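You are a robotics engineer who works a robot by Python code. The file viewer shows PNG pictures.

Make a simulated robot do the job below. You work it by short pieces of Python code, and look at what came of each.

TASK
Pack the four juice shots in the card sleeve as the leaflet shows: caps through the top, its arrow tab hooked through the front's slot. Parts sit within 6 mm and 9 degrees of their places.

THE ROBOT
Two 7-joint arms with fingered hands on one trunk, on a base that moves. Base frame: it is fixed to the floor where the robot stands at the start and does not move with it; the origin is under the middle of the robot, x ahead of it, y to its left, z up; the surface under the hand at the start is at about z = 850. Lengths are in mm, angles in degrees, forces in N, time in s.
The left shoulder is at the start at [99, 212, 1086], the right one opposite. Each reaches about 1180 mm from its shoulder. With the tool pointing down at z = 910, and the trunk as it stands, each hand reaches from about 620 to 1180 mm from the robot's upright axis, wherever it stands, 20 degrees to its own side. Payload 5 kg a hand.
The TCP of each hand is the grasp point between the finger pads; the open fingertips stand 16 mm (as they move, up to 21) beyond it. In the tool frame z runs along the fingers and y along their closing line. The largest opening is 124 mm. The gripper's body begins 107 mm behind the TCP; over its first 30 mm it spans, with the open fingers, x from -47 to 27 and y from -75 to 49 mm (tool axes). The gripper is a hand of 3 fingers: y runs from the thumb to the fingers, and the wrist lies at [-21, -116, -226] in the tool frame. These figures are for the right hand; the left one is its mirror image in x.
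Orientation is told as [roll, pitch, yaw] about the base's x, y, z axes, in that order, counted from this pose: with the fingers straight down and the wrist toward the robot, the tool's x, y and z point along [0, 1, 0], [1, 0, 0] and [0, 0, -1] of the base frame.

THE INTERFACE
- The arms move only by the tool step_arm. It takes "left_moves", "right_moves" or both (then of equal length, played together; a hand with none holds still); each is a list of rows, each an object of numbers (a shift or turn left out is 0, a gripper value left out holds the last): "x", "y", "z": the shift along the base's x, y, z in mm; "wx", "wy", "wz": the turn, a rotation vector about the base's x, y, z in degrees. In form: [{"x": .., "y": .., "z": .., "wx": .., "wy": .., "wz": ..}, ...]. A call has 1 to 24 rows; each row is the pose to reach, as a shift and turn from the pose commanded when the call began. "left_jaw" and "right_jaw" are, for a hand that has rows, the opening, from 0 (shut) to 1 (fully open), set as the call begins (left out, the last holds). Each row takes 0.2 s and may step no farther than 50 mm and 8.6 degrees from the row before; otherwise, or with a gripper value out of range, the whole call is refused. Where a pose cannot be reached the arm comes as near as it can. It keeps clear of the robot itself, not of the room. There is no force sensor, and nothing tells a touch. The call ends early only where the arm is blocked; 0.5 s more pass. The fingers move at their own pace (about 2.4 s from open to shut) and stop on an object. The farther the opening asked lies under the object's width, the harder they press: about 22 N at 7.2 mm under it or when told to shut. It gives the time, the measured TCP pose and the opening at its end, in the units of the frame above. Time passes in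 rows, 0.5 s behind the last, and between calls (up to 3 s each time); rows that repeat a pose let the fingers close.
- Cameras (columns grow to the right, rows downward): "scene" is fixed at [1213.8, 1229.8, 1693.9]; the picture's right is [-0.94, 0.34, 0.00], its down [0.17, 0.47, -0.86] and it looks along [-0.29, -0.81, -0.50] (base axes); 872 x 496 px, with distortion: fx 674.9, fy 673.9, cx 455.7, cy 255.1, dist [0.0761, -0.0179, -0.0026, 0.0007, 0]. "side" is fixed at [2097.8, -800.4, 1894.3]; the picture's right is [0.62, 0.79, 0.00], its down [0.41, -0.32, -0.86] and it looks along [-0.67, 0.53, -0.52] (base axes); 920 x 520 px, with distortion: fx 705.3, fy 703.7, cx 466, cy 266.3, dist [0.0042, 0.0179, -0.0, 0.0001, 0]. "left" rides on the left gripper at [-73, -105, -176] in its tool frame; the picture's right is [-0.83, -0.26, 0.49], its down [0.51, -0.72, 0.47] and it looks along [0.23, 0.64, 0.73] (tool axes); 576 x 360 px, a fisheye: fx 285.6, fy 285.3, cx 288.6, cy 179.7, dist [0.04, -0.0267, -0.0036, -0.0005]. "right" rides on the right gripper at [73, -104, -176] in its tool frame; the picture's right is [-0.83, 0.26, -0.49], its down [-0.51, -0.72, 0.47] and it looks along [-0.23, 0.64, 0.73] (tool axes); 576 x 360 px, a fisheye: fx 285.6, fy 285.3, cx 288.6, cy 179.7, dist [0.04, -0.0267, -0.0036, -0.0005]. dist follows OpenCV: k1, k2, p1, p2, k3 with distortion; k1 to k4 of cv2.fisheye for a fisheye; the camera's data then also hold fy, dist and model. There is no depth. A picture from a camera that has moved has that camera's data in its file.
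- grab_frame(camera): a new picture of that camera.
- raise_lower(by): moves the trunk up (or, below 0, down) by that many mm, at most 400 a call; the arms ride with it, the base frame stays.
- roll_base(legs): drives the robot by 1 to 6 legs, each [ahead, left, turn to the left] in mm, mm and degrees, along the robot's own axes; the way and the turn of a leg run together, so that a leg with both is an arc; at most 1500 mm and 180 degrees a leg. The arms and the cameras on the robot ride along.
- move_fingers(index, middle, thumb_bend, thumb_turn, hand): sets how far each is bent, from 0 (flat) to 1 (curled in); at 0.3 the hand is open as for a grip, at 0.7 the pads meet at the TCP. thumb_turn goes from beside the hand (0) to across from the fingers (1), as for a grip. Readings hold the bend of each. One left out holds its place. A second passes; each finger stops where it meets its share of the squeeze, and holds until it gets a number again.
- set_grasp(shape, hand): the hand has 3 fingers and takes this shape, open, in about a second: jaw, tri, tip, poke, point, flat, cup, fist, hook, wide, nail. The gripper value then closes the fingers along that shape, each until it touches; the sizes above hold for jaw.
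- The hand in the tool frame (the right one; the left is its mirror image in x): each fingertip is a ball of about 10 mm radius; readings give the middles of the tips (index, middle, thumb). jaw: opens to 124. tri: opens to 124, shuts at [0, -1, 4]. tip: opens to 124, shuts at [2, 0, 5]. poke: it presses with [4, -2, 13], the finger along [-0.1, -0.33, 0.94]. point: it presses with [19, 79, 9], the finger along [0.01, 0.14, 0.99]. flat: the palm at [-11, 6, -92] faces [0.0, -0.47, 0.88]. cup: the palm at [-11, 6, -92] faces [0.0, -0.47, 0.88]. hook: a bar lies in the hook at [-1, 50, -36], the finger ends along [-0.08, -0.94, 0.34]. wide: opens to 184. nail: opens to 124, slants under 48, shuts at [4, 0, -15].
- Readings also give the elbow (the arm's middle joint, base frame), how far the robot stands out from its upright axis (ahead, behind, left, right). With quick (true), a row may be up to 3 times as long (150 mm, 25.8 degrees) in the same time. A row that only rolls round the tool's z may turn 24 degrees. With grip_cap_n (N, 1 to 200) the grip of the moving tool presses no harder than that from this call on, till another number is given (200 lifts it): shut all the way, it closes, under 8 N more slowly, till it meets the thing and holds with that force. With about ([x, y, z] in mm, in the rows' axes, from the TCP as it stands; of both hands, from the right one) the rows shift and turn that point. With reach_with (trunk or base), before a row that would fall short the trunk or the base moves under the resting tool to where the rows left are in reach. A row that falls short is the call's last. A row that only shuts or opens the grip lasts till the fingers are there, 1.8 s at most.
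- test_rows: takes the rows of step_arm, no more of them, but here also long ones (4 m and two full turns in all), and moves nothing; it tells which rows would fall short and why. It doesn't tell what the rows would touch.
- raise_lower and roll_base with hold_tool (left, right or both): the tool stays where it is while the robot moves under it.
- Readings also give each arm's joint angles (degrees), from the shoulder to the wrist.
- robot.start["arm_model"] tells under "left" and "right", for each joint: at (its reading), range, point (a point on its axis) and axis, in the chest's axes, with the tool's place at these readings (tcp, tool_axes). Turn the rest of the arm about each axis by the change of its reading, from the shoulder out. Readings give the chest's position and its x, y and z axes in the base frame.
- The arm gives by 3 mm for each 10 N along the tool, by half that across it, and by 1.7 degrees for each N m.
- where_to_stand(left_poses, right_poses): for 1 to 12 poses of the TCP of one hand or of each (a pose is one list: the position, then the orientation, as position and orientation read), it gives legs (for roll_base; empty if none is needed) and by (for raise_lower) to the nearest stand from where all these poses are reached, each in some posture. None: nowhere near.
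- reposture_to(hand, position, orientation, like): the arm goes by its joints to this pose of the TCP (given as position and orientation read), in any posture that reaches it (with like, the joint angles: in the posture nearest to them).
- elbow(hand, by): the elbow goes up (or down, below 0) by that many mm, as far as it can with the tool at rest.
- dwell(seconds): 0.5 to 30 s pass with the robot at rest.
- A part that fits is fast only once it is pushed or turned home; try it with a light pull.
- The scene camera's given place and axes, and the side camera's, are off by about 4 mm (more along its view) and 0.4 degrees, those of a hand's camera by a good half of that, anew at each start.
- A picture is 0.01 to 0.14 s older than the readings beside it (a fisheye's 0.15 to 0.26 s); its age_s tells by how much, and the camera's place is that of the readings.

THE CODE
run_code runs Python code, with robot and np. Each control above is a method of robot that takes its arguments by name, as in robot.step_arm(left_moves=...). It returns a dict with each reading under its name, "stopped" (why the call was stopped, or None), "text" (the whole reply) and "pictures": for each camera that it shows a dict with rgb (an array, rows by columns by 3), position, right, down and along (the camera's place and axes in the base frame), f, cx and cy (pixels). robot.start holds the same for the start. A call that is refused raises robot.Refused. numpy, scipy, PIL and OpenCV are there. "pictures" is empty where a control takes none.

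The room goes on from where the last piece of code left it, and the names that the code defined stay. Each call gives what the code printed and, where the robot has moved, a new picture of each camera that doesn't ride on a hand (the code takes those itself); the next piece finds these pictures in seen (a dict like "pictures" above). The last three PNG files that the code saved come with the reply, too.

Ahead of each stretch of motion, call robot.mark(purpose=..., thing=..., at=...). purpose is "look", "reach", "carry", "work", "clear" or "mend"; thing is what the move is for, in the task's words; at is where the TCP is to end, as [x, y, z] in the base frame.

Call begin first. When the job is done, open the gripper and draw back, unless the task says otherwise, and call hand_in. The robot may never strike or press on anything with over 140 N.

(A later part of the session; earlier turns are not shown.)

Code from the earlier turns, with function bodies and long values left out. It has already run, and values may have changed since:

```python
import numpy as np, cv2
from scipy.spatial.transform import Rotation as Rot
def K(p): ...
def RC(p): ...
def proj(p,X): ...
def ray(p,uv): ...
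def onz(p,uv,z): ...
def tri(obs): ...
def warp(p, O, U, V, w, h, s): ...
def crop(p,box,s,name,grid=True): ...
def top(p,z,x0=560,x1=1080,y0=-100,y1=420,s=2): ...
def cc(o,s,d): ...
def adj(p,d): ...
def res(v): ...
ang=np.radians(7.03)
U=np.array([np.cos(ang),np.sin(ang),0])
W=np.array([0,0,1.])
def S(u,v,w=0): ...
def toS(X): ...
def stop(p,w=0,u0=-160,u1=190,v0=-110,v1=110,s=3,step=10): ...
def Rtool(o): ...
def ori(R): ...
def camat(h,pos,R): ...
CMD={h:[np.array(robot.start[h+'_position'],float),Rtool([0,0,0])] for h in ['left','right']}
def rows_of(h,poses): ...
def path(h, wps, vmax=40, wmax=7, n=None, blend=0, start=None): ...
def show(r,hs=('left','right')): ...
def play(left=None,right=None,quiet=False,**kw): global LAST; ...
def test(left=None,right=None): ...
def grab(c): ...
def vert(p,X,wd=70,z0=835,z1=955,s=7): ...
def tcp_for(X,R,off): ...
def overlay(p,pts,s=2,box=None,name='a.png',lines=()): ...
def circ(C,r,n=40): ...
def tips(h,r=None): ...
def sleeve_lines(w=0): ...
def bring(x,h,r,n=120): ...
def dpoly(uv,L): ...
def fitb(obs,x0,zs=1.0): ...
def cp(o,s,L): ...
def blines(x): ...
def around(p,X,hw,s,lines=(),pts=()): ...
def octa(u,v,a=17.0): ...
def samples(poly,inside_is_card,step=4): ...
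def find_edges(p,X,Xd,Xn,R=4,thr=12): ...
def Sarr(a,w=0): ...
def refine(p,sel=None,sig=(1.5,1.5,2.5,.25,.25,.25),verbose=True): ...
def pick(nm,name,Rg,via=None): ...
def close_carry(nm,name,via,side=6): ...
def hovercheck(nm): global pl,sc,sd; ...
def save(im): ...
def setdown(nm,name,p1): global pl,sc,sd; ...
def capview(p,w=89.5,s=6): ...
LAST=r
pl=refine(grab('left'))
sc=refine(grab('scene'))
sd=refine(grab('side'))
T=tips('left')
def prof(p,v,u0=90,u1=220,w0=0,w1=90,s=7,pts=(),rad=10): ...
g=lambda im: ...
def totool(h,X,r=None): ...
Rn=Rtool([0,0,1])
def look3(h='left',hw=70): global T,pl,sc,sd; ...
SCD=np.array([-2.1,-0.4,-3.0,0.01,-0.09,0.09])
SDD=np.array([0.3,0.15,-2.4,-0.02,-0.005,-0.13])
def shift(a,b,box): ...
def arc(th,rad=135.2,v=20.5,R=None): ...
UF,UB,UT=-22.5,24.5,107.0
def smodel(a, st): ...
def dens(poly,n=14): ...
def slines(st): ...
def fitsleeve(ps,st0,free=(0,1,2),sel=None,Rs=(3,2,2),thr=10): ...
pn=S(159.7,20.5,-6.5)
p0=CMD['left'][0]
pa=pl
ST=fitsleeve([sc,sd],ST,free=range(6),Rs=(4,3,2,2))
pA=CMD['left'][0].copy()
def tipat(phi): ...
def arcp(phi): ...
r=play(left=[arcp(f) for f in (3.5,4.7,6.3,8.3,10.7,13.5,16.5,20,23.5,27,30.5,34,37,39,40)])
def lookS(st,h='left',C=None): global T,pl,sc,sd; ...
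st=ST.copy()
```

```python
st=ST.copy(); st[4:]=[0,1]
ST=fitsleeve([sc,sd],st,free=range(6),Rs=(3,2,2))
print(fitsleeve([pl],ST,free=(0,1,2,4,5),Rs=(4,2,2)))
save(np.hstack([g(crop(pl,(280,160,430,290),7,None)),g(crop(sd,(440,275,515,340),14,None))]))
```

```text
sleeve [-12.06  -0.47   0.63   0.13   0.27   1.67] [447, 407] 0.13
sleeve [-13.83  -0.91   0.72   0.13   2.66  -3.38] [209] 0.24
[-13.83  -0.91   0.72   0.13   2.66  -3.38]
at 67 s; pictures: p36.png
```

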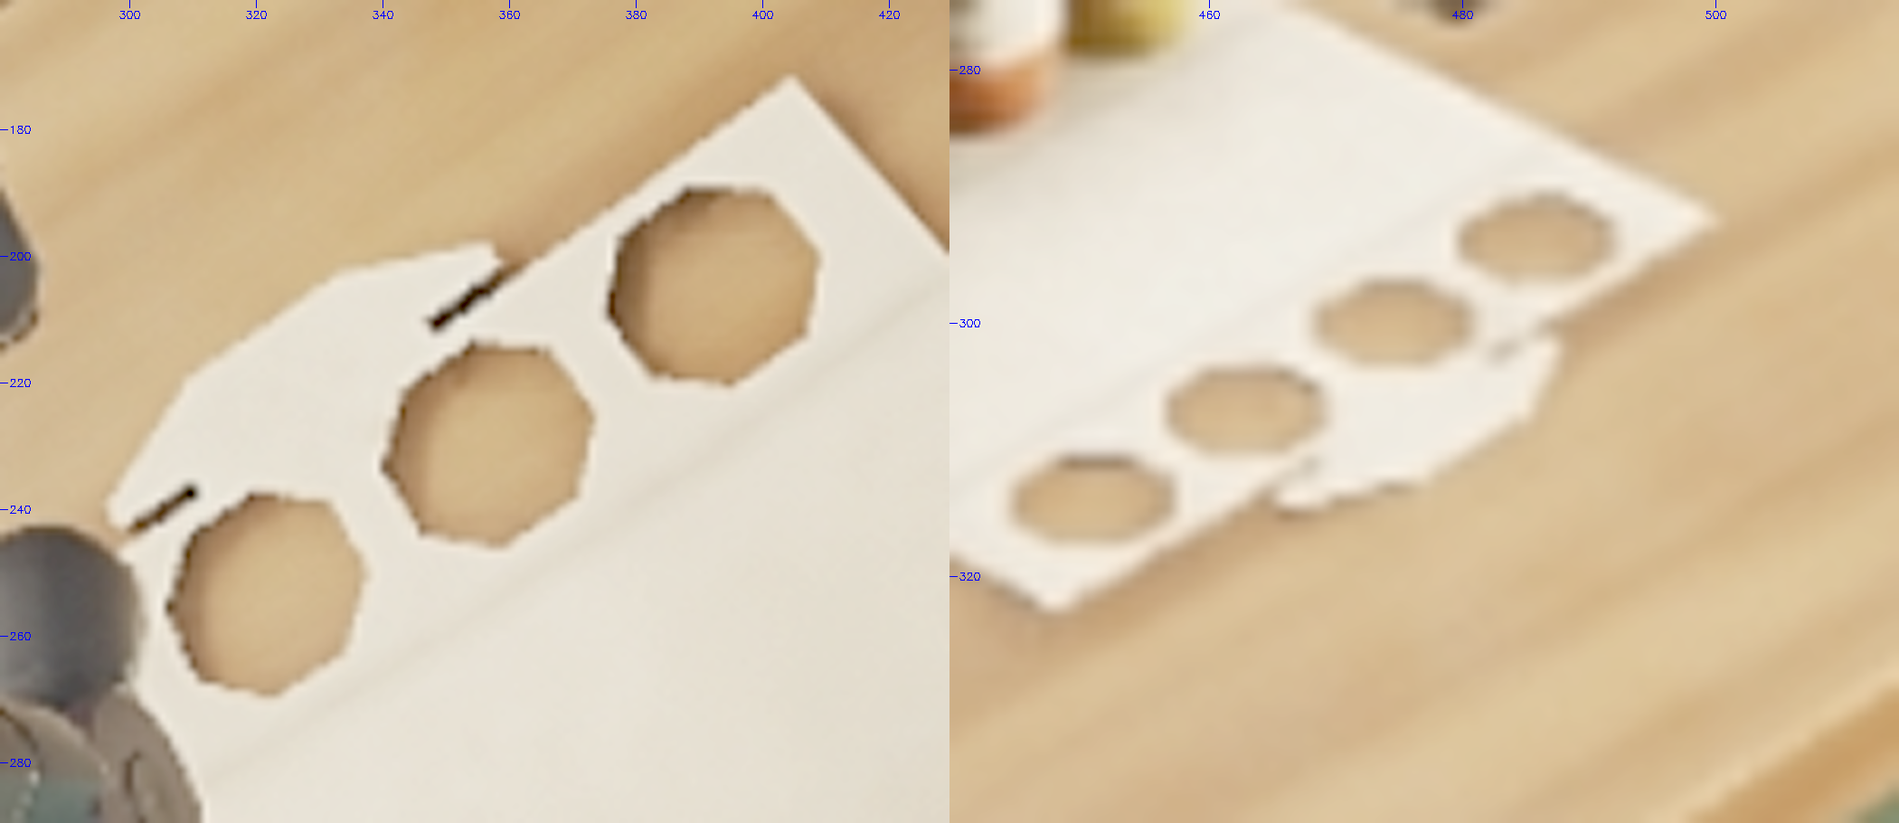

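```python
Rn=Rtool([0,-5,1.8]); pn=S(149.3,20.3,-6.3)
robot.mark(purpose='mend',thing="the sleeve's arrow tab",at=pn.tolist())
ps=path('left',[(pn+[0,0,28],Rn),(pn+[0,0,10],Rn)],vmax=24,blend=0.8)+[(pn+[0,0,w],Rn) for w in (4.5,1.5,0)]
r=play(left=ps,left_jaw=0.25,grip_cap_n=10); print(r['left_bend'],r['left_elbow'])
pa=grab('left')
robot.mark(purpose='work',thing="the sleeve's back and top",at=pn.tolist())
r=play(left=[(pn,Rn)]*3,left_jaw=0.0,grip_cap_n=10); print(r['left_bend'])
look3()
save(np.hstack([g(crop(pa,(250,180,340,290),9,None)),g(crop(pl,(250,180,340,290),9,None))]))
ST=fitsleeve([sc,sd],ST,free=range(6))
```

```text
t 69.1 stopped None
  left [934.8, 163.2, 845.9] [-0.1, -4.9, 1.7] gap 30.4 err [ 0.6 -0.4  3.2] j [100.3, 34.1, -53.7, 90.0, 37.8, -79.5, 44.4] tips [[-3.5, 25.5, -13.9], [13.0, -4.2, -57.5], [-2.2, -26.1, -16.9]]
[0.71, 0.93, 0.5, 1.0] [482.7, 456.5, 922.9]
t 71.1 stopped None
  left [933.6, 163.4, 844.9] [-0.1, -4.9, 1.7] gap 16.6 err [-0.6 -0.2  2.2] j [100.3, 34.1, -53.7, 90.1, 37.9, -79.6, 44.4] tips [[-5.7, 17.3, -12.9], [11.3, -3.4, -67.9], [-3.0, -22.2, -17.0]]
[0.73, 0.99, 0.5, 1.0]
tips [[164.2, 13.0, 10.2], [140.6, 32.4, 63.2], [124.9, 19.4, 10.9]] tcp [148.68  20.15  -4.1 ]
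sleeve [-11.72  -0.48   0.4    0.12  -0.31   1.24] [283, 362] 0.13
at 71 s; pictures: scene, side, p37.png, p38.png
```

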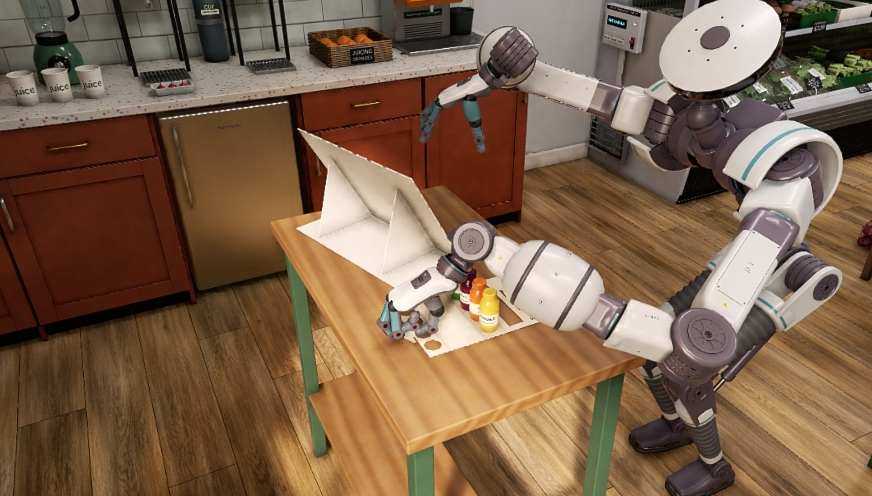

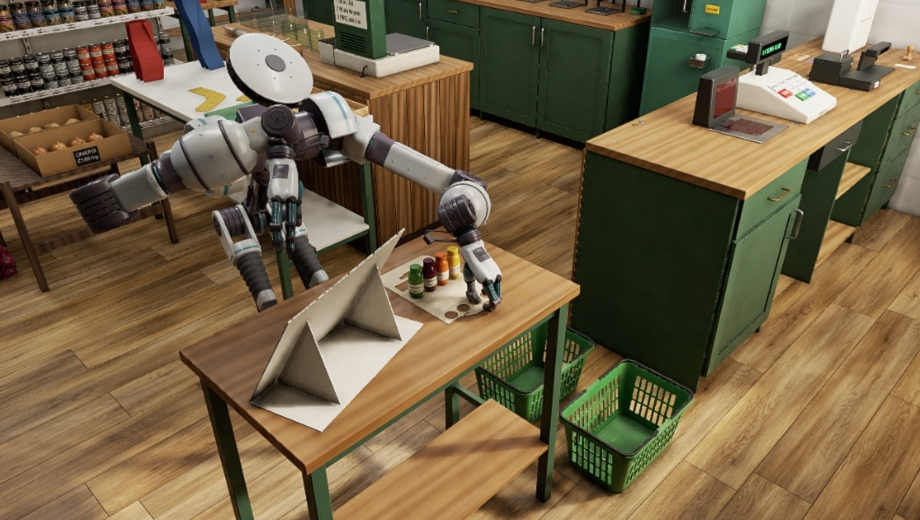

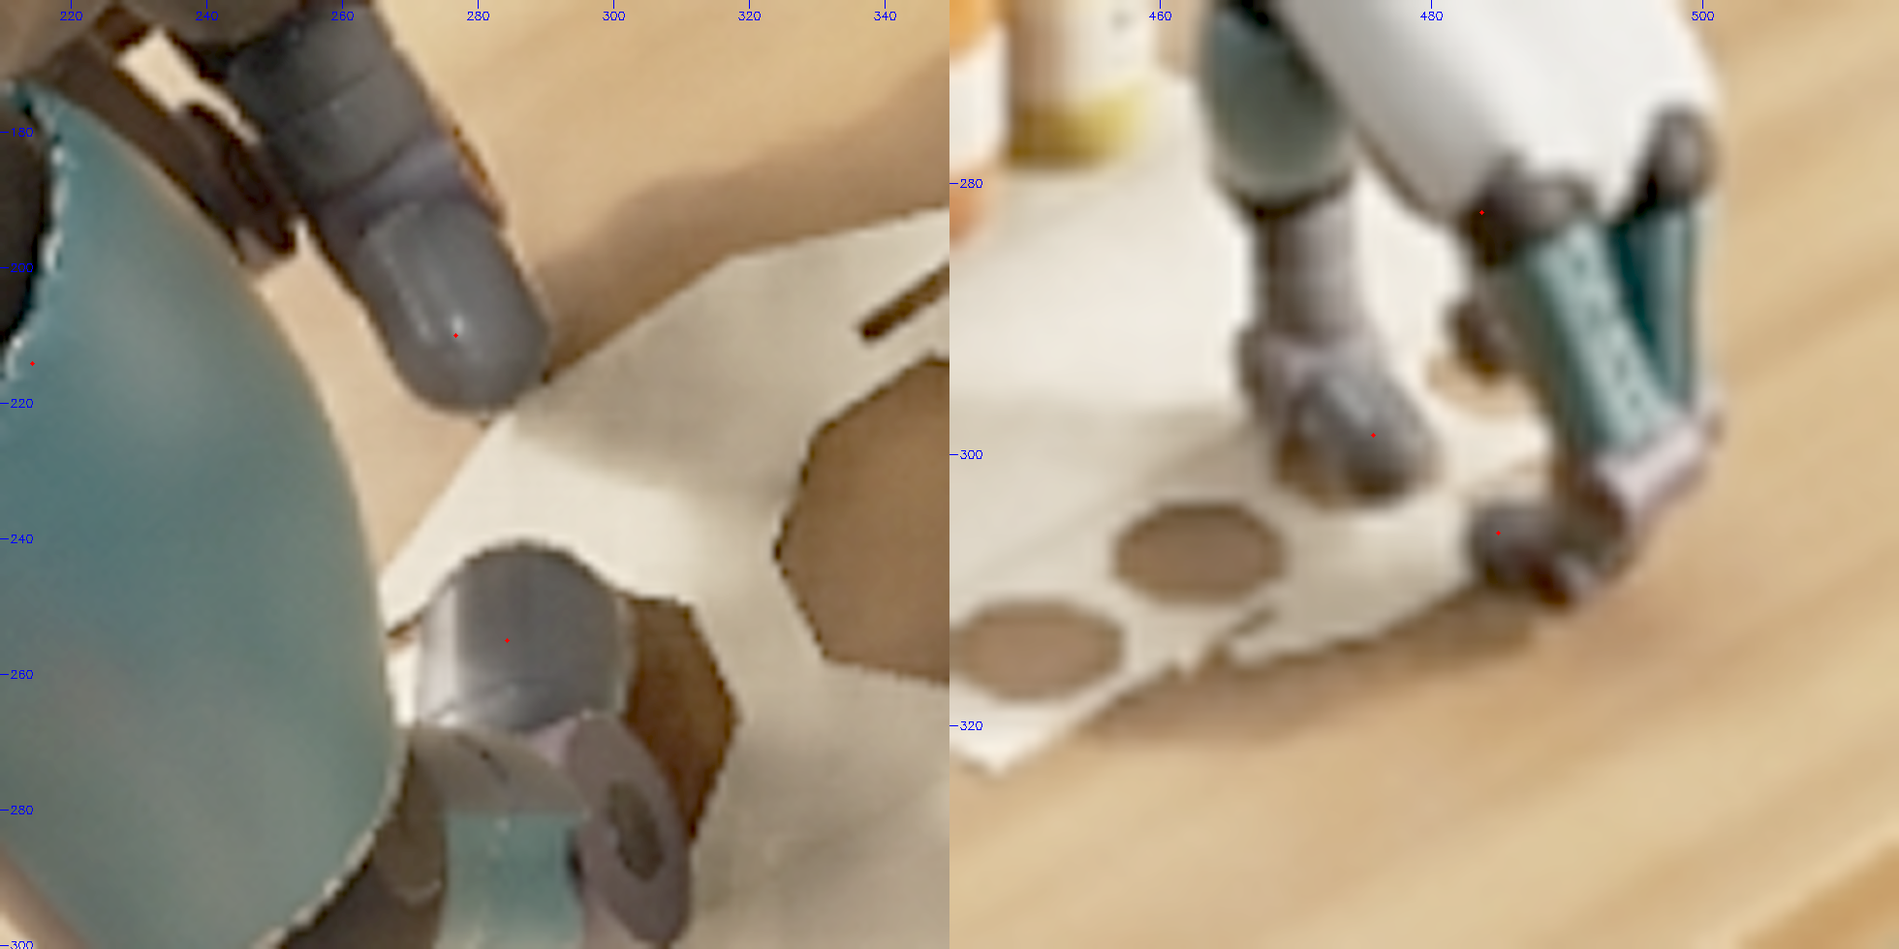

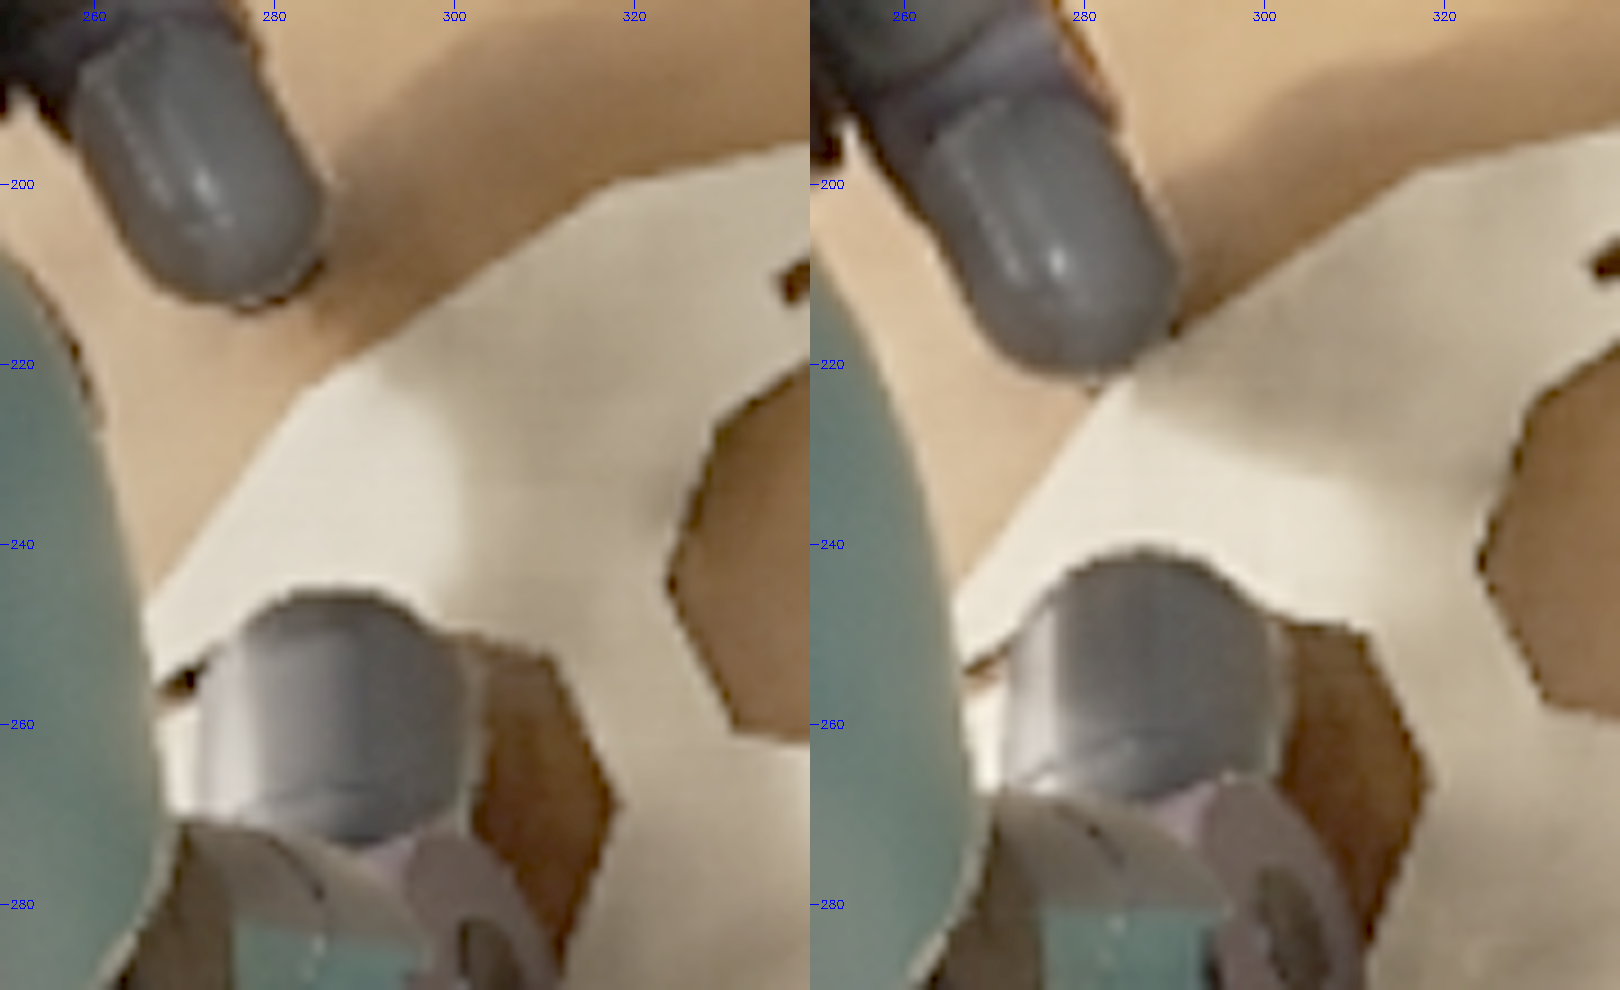

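```python
pB=S(149.3,20.3,-4.0); RB=Rn.copy()
def sframe(st):
    a=ang+np.radians(st[2]); return S(st[0],st[1]),np.array([np.cos(a),np.sin(a),0]),np.array([-np.sin(a),np.cos(a),0])
O_,U_,V_=sframe(ST); HB=O_+UB*U_
def swing(th,p=None,R=None,H=None,sg=1):
    p=pB if p is None else p; R=RB if R is None else R; H=HB if H is None else H
    M=Rot.from_rotvec(-sg*V_*np.radians(th)).as_matrix(); return (H+M@(p-H),M@R)
r=play(left=[(pn+[0,0,1.2],Rn)]+[swing(t) for t in (0,0.7,1.6,2.8,4.2,5.5,6.5)]); print(r['left_bend'])
pa=pl
look3()
save(np.hstack([g(crop(pa,(250,180,340,290),9,None)),g(crop(pl,(250,180,340,290),9,None))]))
```

```text
t 73.0 stopped None
  left [933.6, 165.1, 860.8] [0.4, -11.2, 1.8] gap 17.3 err [-0.2  1.5  0.3] j [99.5, 35.9, -54.3, 94.3, 32.9, -76.9, 47.4] tips [[-4.8, 16.7, -14.3], [12.3, -2.8, -67.7], [-2.8, -24.1, -15.9]]
[0.73, 0.99, 0.5, 1.0]
tips [[162.0, 15.7, 29.0], [134.1, 35.1, 77.7], [122.0, 21.4, 22.7]] tcp [148.89  21.84  11.8 ]
at 73 s; pictures: scene, side, p39.png, p40.png
```

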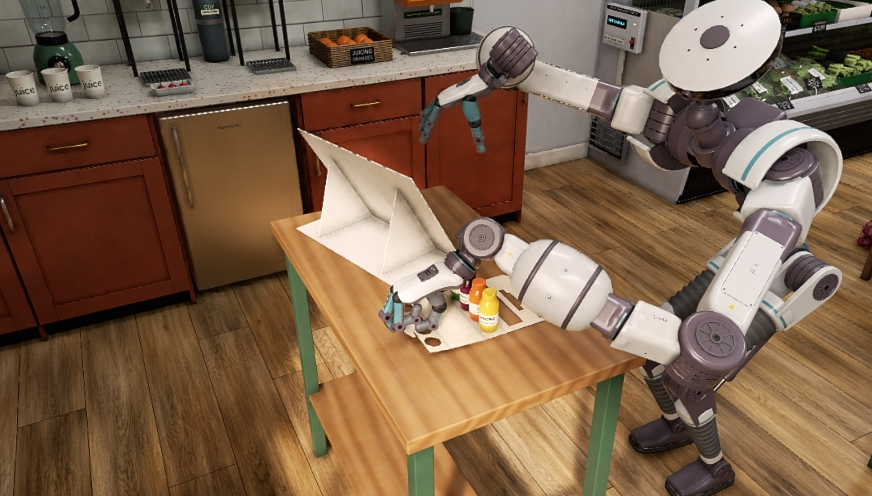

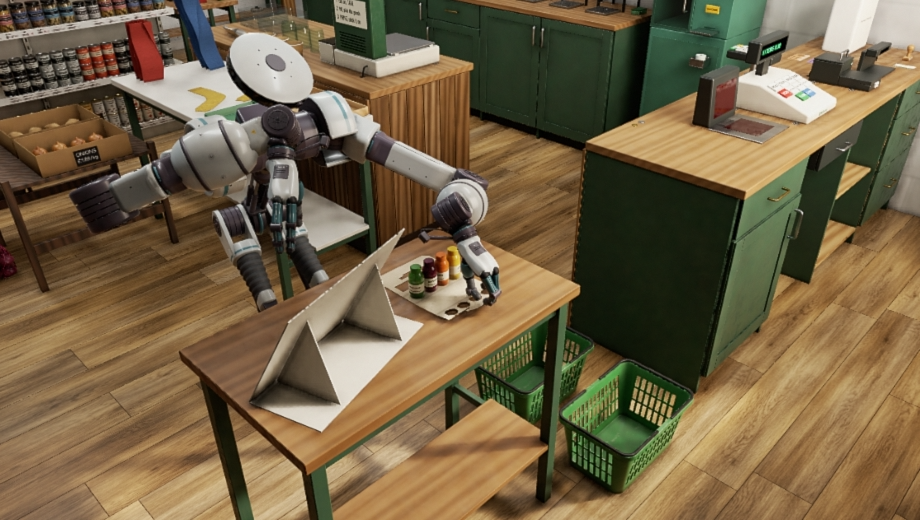

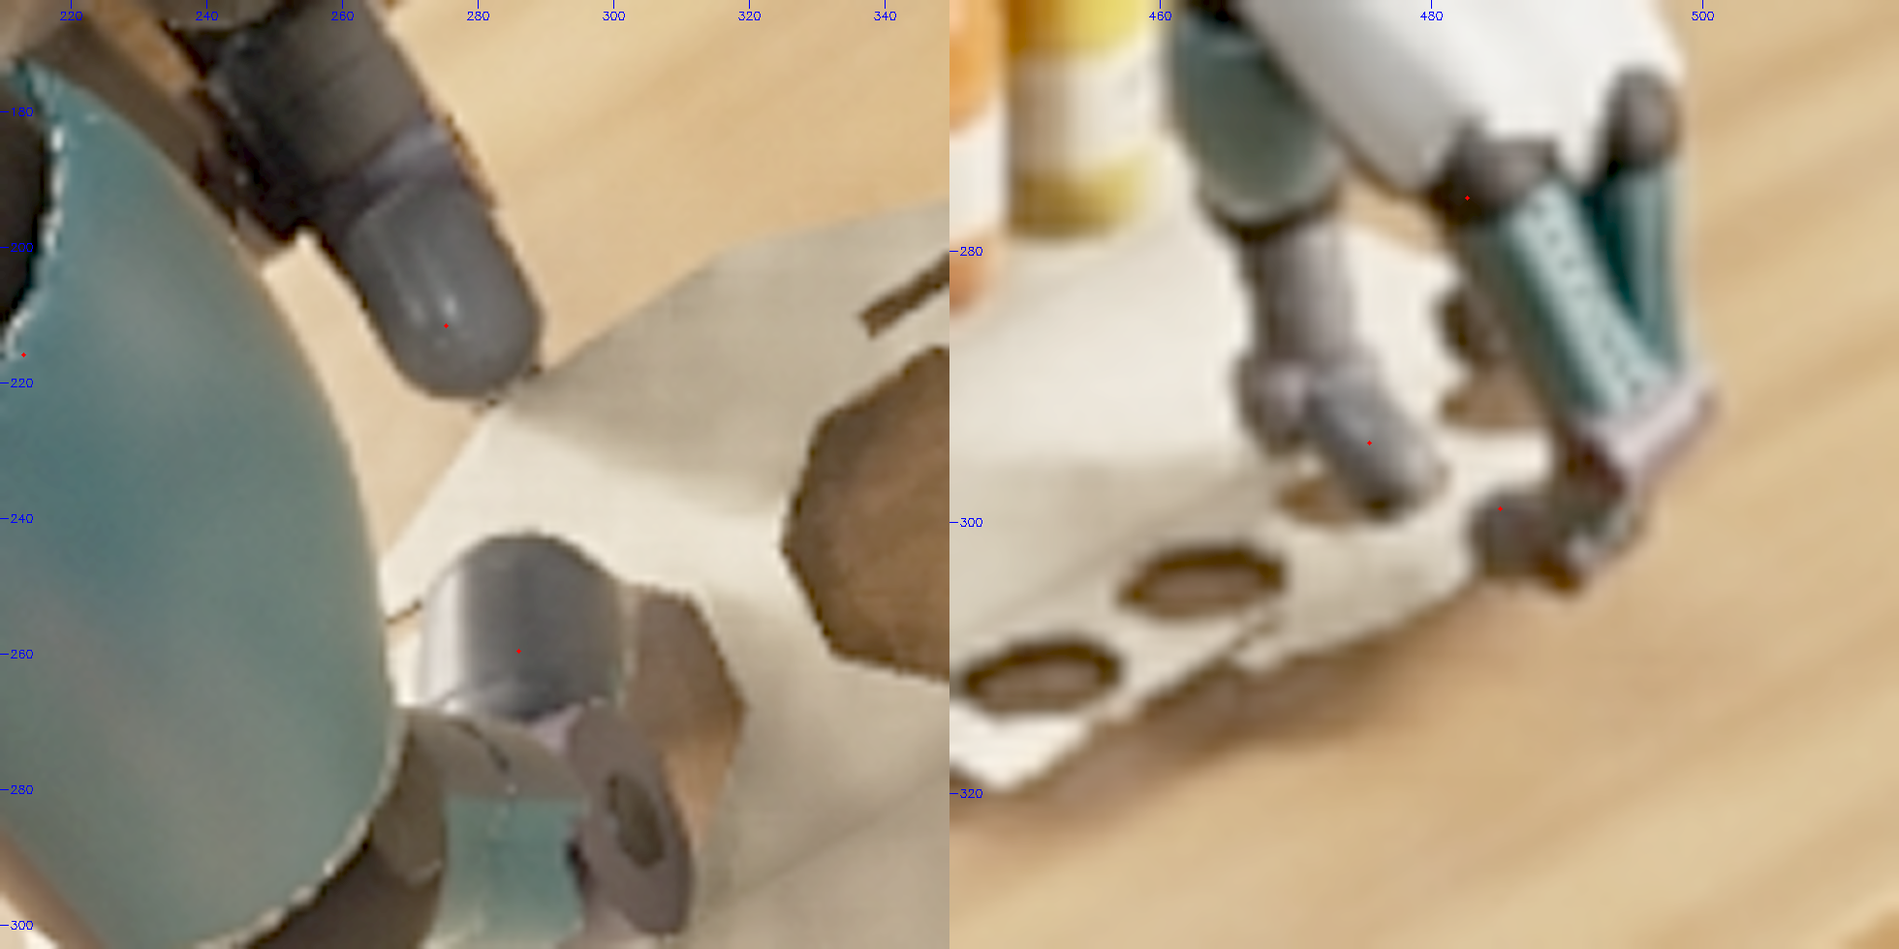

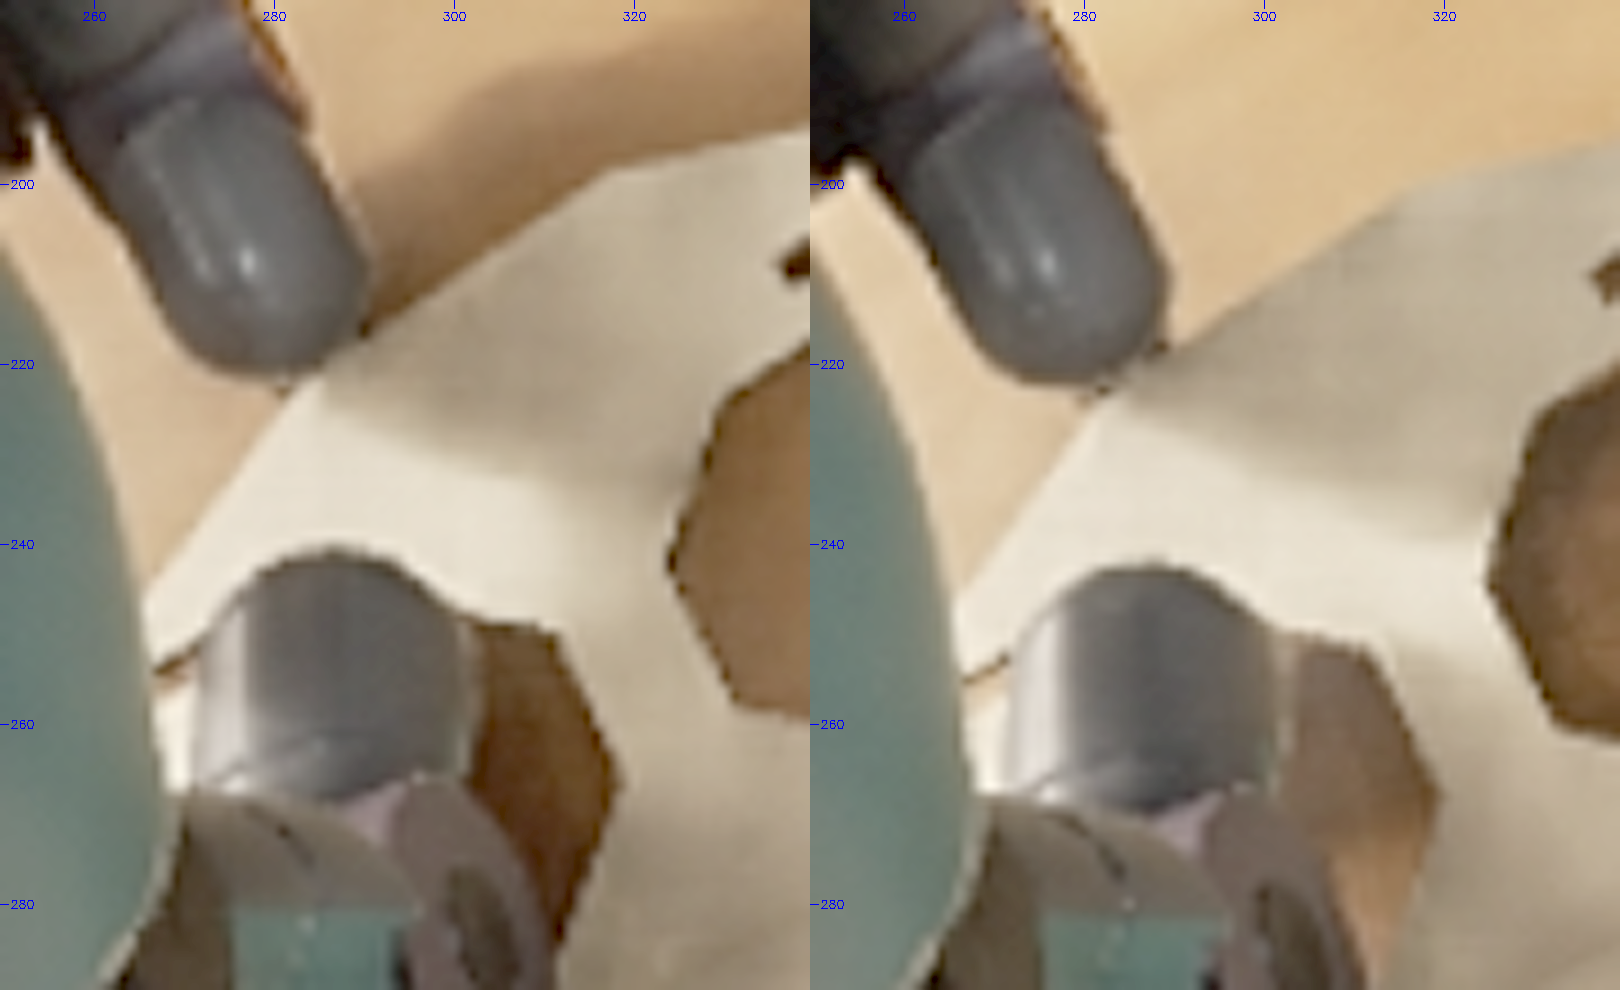

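```python
print(LAST['left_elbow'])
ps=[swing(t) for t in (8,10.5,13.5,17,20.5,23.5,26,27.5)]
print(test(left=ps+[swing(t) for t in (35,42,48)]))
robot.mark(purpose='work',thing="the sleeve's back and top",at=swing(46)[0].tolist())
r=play(left=ps); print(r['left_elbow'])
st=ST.copy(); st[4:]=[27.5,0]
lookS(st)
```

```text
[471.8, 468.7, 923.2]
every row is in reach
left fingertips at the last pose, as now bent (base frame): [[892.0, 152.0, 969.0], [836.0, 165.0, 988.0], [866.0, 154.0, 939.0]]
t 75.1 stopped None
  left [921.6, 162.6, 909.0] [2.9, -32.1, 1.0] gap 16.5 err [0.9 0.7 0.4] j [94.8, 40.1, -54.6, 106.7, 11.9, -70.4, 56.9] tips [[-4.7, 16.7, -13.4], [11.7, -3.3, -70.4], [-3.4, -23.5, -16.5]]
[437.3, 501.2, 906.1]
tips [[143.2, 14.7, 80.0], [97.3, 33.2, 118.3], [107.8, 19.6, 61.3]] tcp [136.68  20.83  60.  ]
at 75 s; pictures: scene, side, p41.png, p42.png
```

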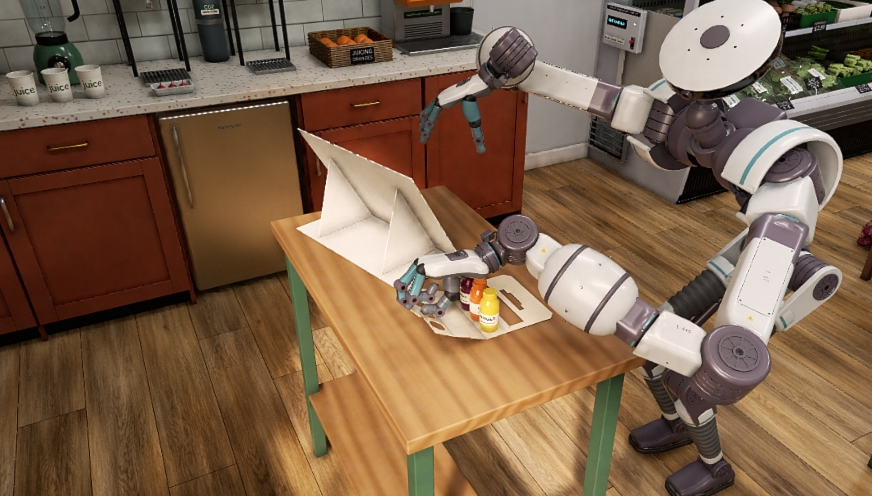

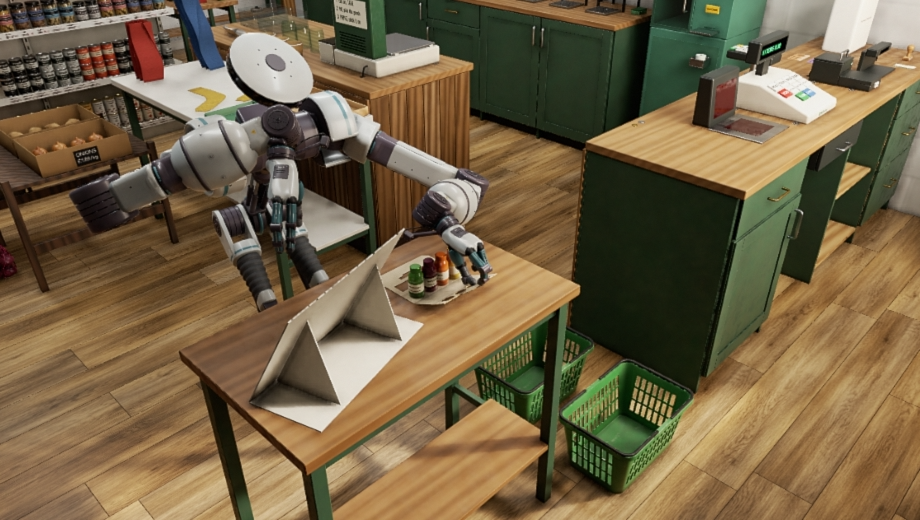

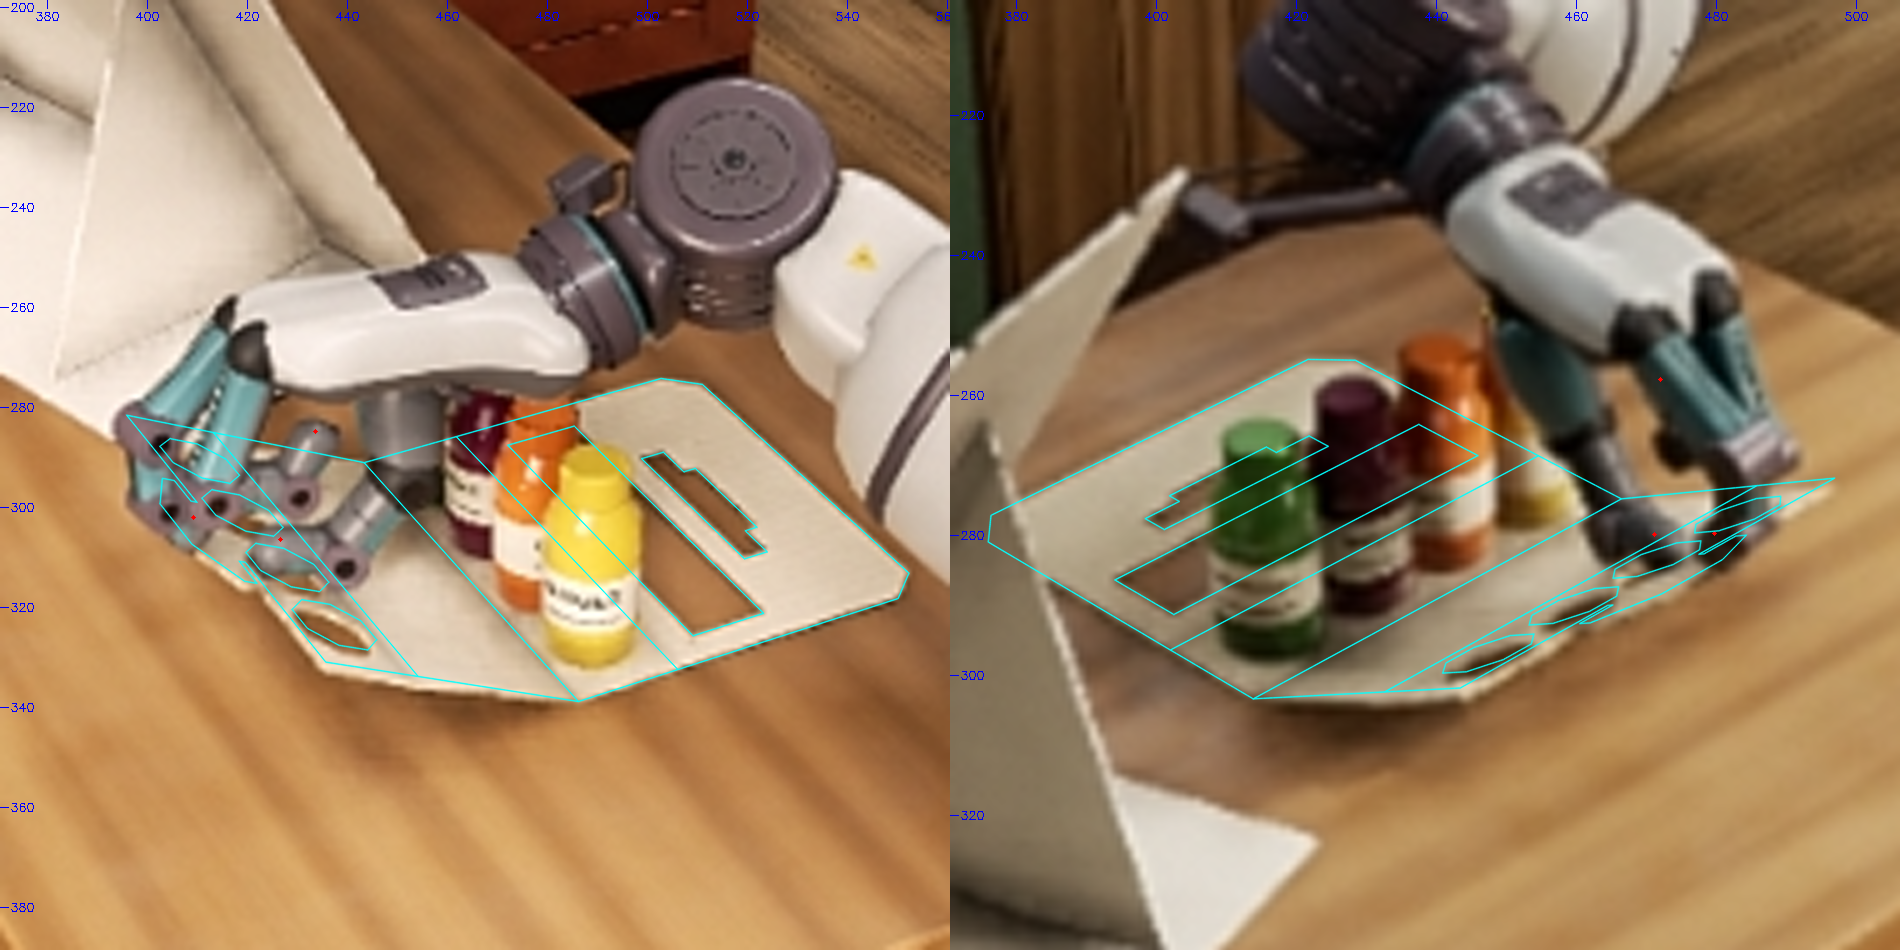

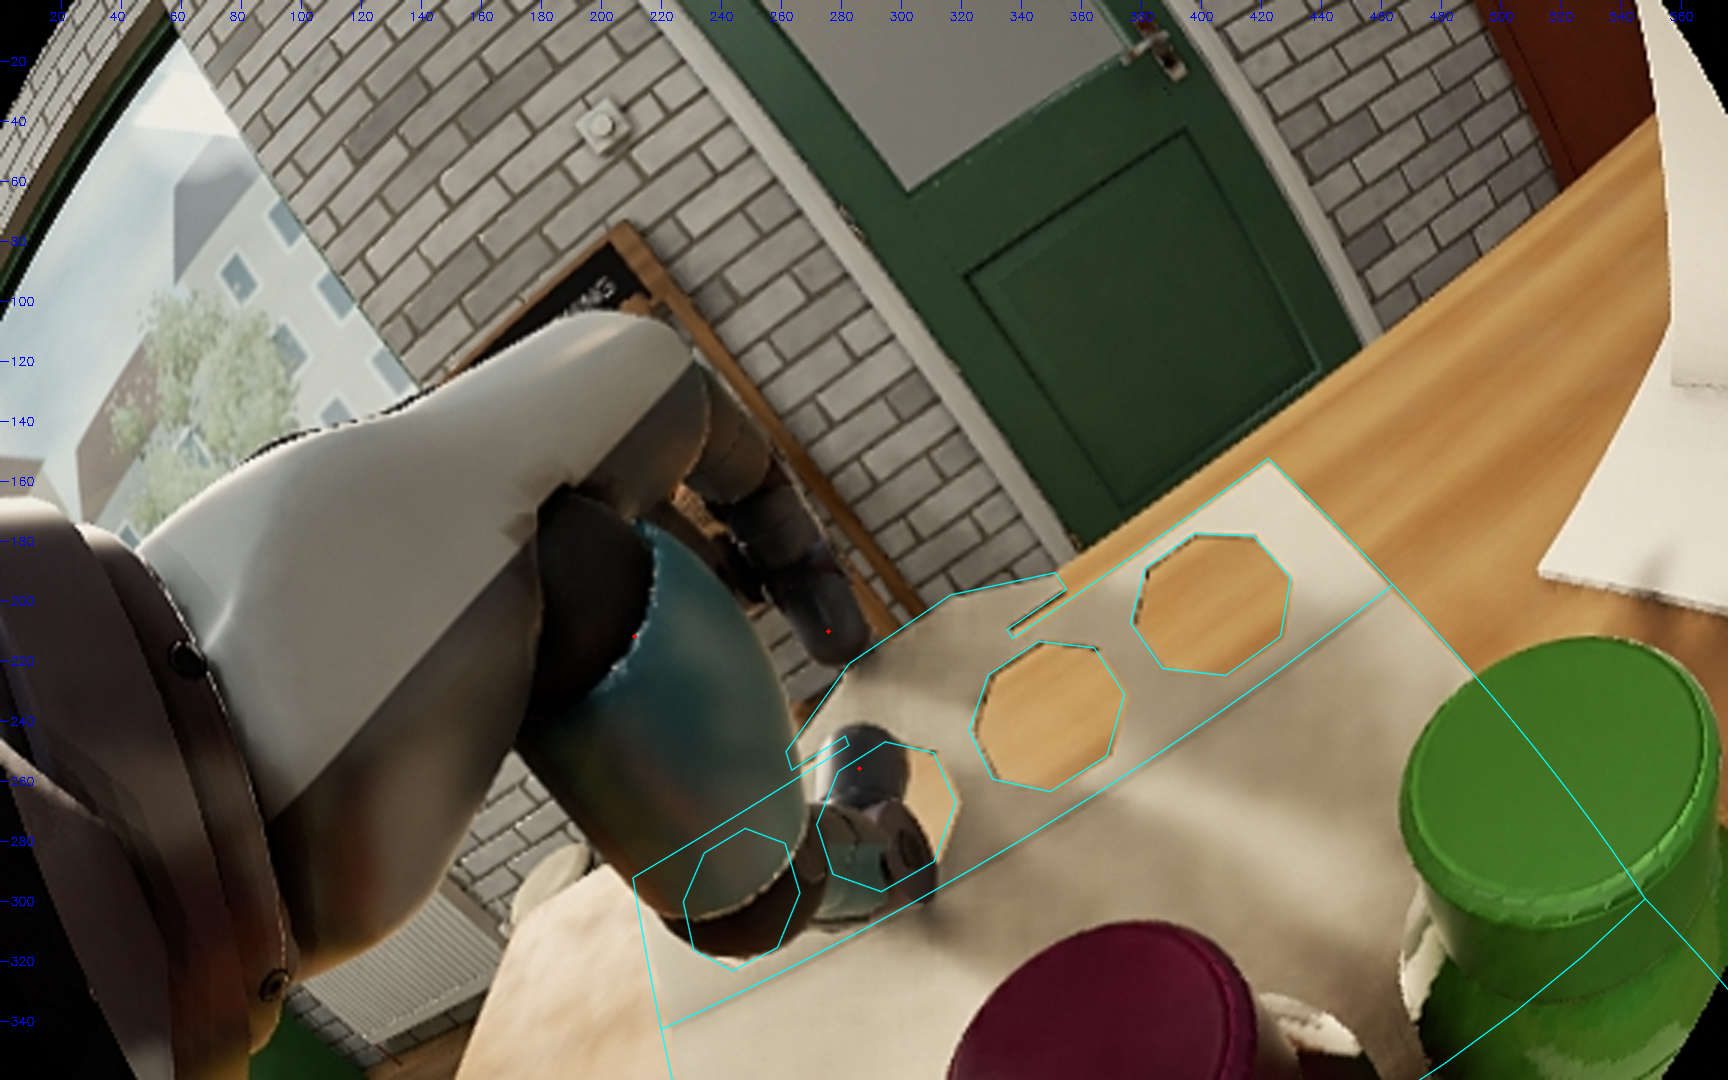

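```python
im=prof(sc,21,u0=-140,u1=190,w0=0,w1=240,s=5)
for th in (10,20,28):
    # the orange bottle as the hand would see it after th more degrees
    b=np.array([(-32,0),(-32,58),(-26,72),(-26,89.5),(2,89.5),(2,72),(8,58),(8,0)],float); t=np.radians(-th); c=np.array([UB+ST[0],0])
    q=(b-c)@np.array([[np.cos(t),np.sin(t)],[-np.sin(t),np.cos(t)]])+c
    cv2.polylines(im,[np.c_[(q[:,0]+140)*5,(240-q[:,1])*5].astype(np.int32)],False,(0,255,255),1)
save(im)
st=fitsleeve([sc,sd],[*ST[:4],25,6],free=(0,1,2,4,5),Rs=(3,2,2))
```

```text
sleeve [-11.88  -0.3    0.54   0.12  24.09   4.74] [369, 356] 0.24
at 75 s; pictures: p43.png
```

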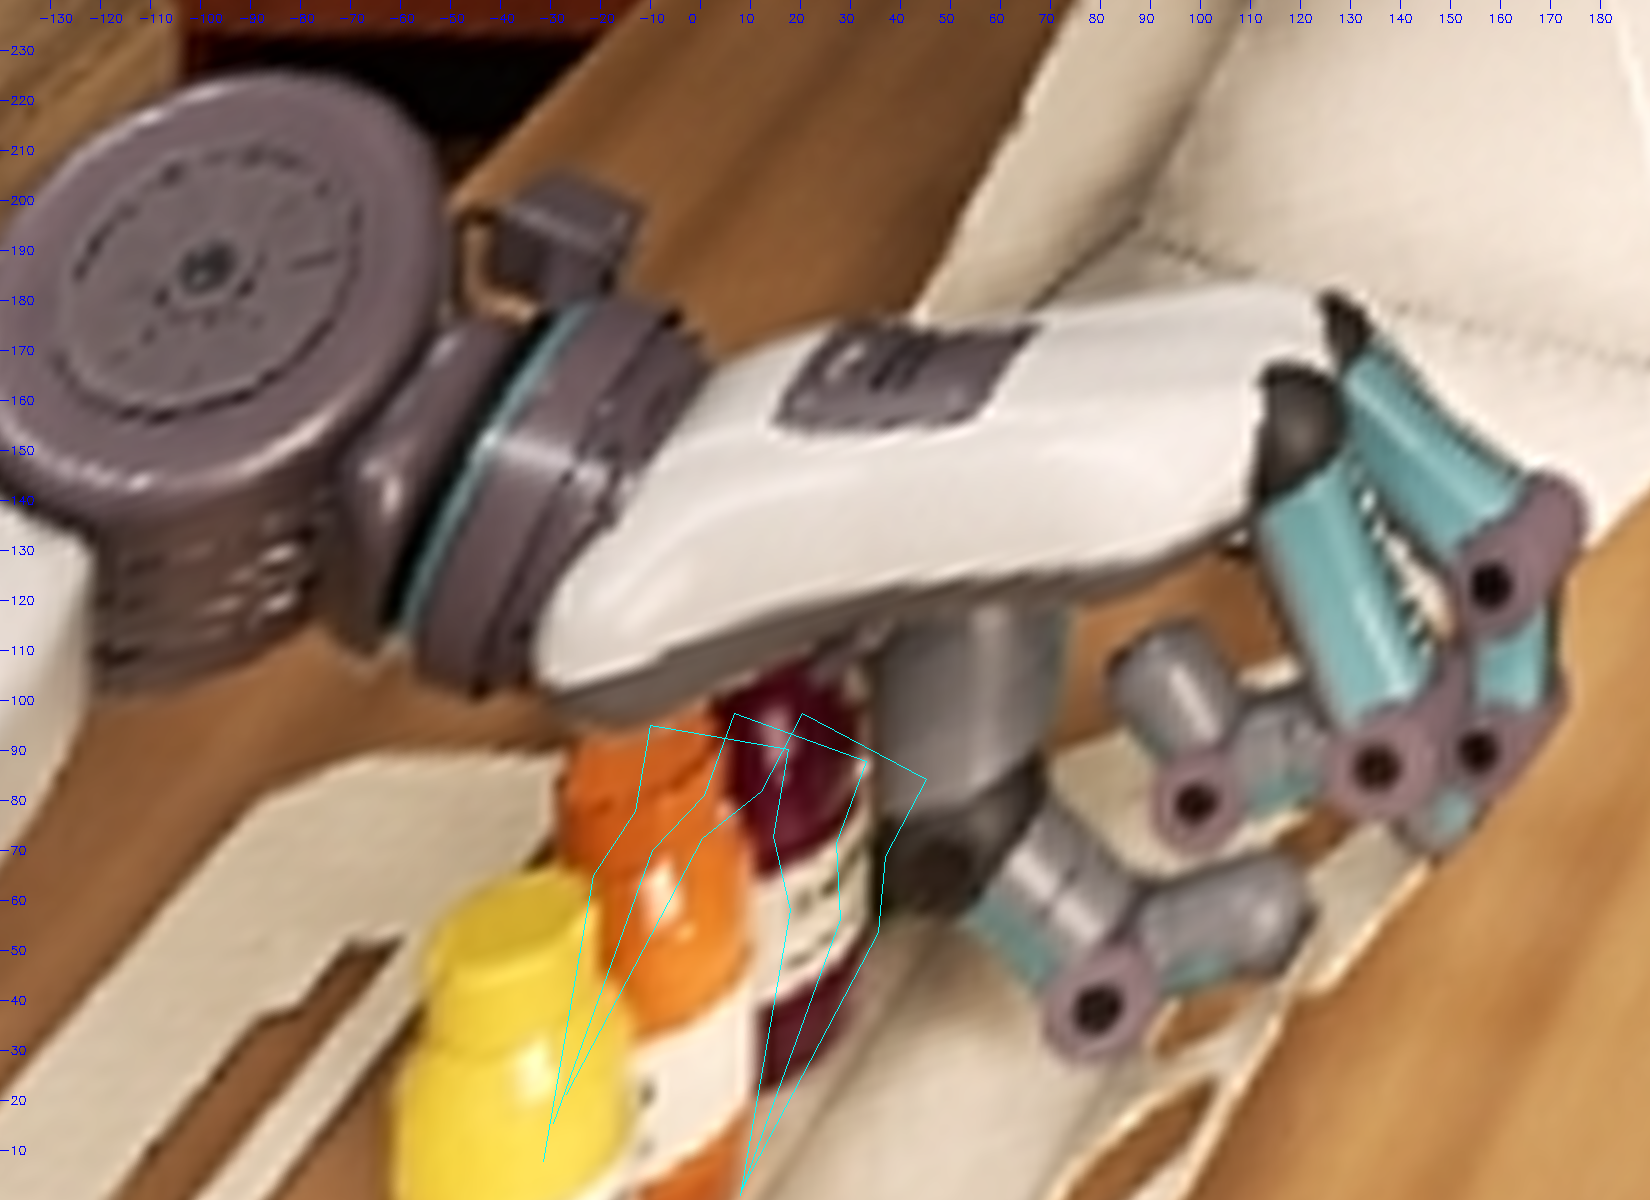

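```python
pC,RC_=CMD['left'][0].copy(),CMD['left'][1].copy()
def hingeT(b): return HB+82.5*(np.cos(np.radians(b))*U_+np.sin(np.radians(b))*W)
def pose_bt(b,a):
    M=Rot.from_rotvec(-V_*np.radians(a-28.8)).as_matrix(); return (hingeT(b)+M@(pC-hingeT(24.3)),M@RC_)
ps=[pose_bt(24.3+s*20.7,28.8+s*10.2) for s in (0.07,0.2,0.37,0.55,0.72,0.86,0.96,1)]
r=play(left=ps); print(r['left_elbow'])
pl=grab('left'); sc=adj(grab('scene'),SCD); sd=adj(grab('side'),SDD)
st1=fitsleeve([sc,sd,pl],[*st[:4],44,-4],free=(0,1,2,4,5),Rs=(4,3,2,2))
lookS(st1)
```

```text
t 77.0 stopped None
  left [900.2, 159.2, 941.2] [4.5, -42.5, 0.1] gap 15.2 err [1.4 0.2 0.2] j [92.7, 42.2, -54.6, 113.2, 0.6, -69.4, 61.6] tips [[-5.3, 16.1, -14.1], [11.7, -3.3, -70.4], [-3.4, -23.5, -16.5]]
[424.1, 511.2, 895.9]
sleeve [-12.08  -0.71   0.44   0.12  42.78   0.14] [373, 340, 108] 0.37
tips [[116.9, 13.4, 113.1], [65.7, 32.3, 142.4], [86.4, 18.8, 88.3]] tcp [115.02  20.07  92.2 ]
at 77 s; pictures: scene, side, p44.png, p45.png
```

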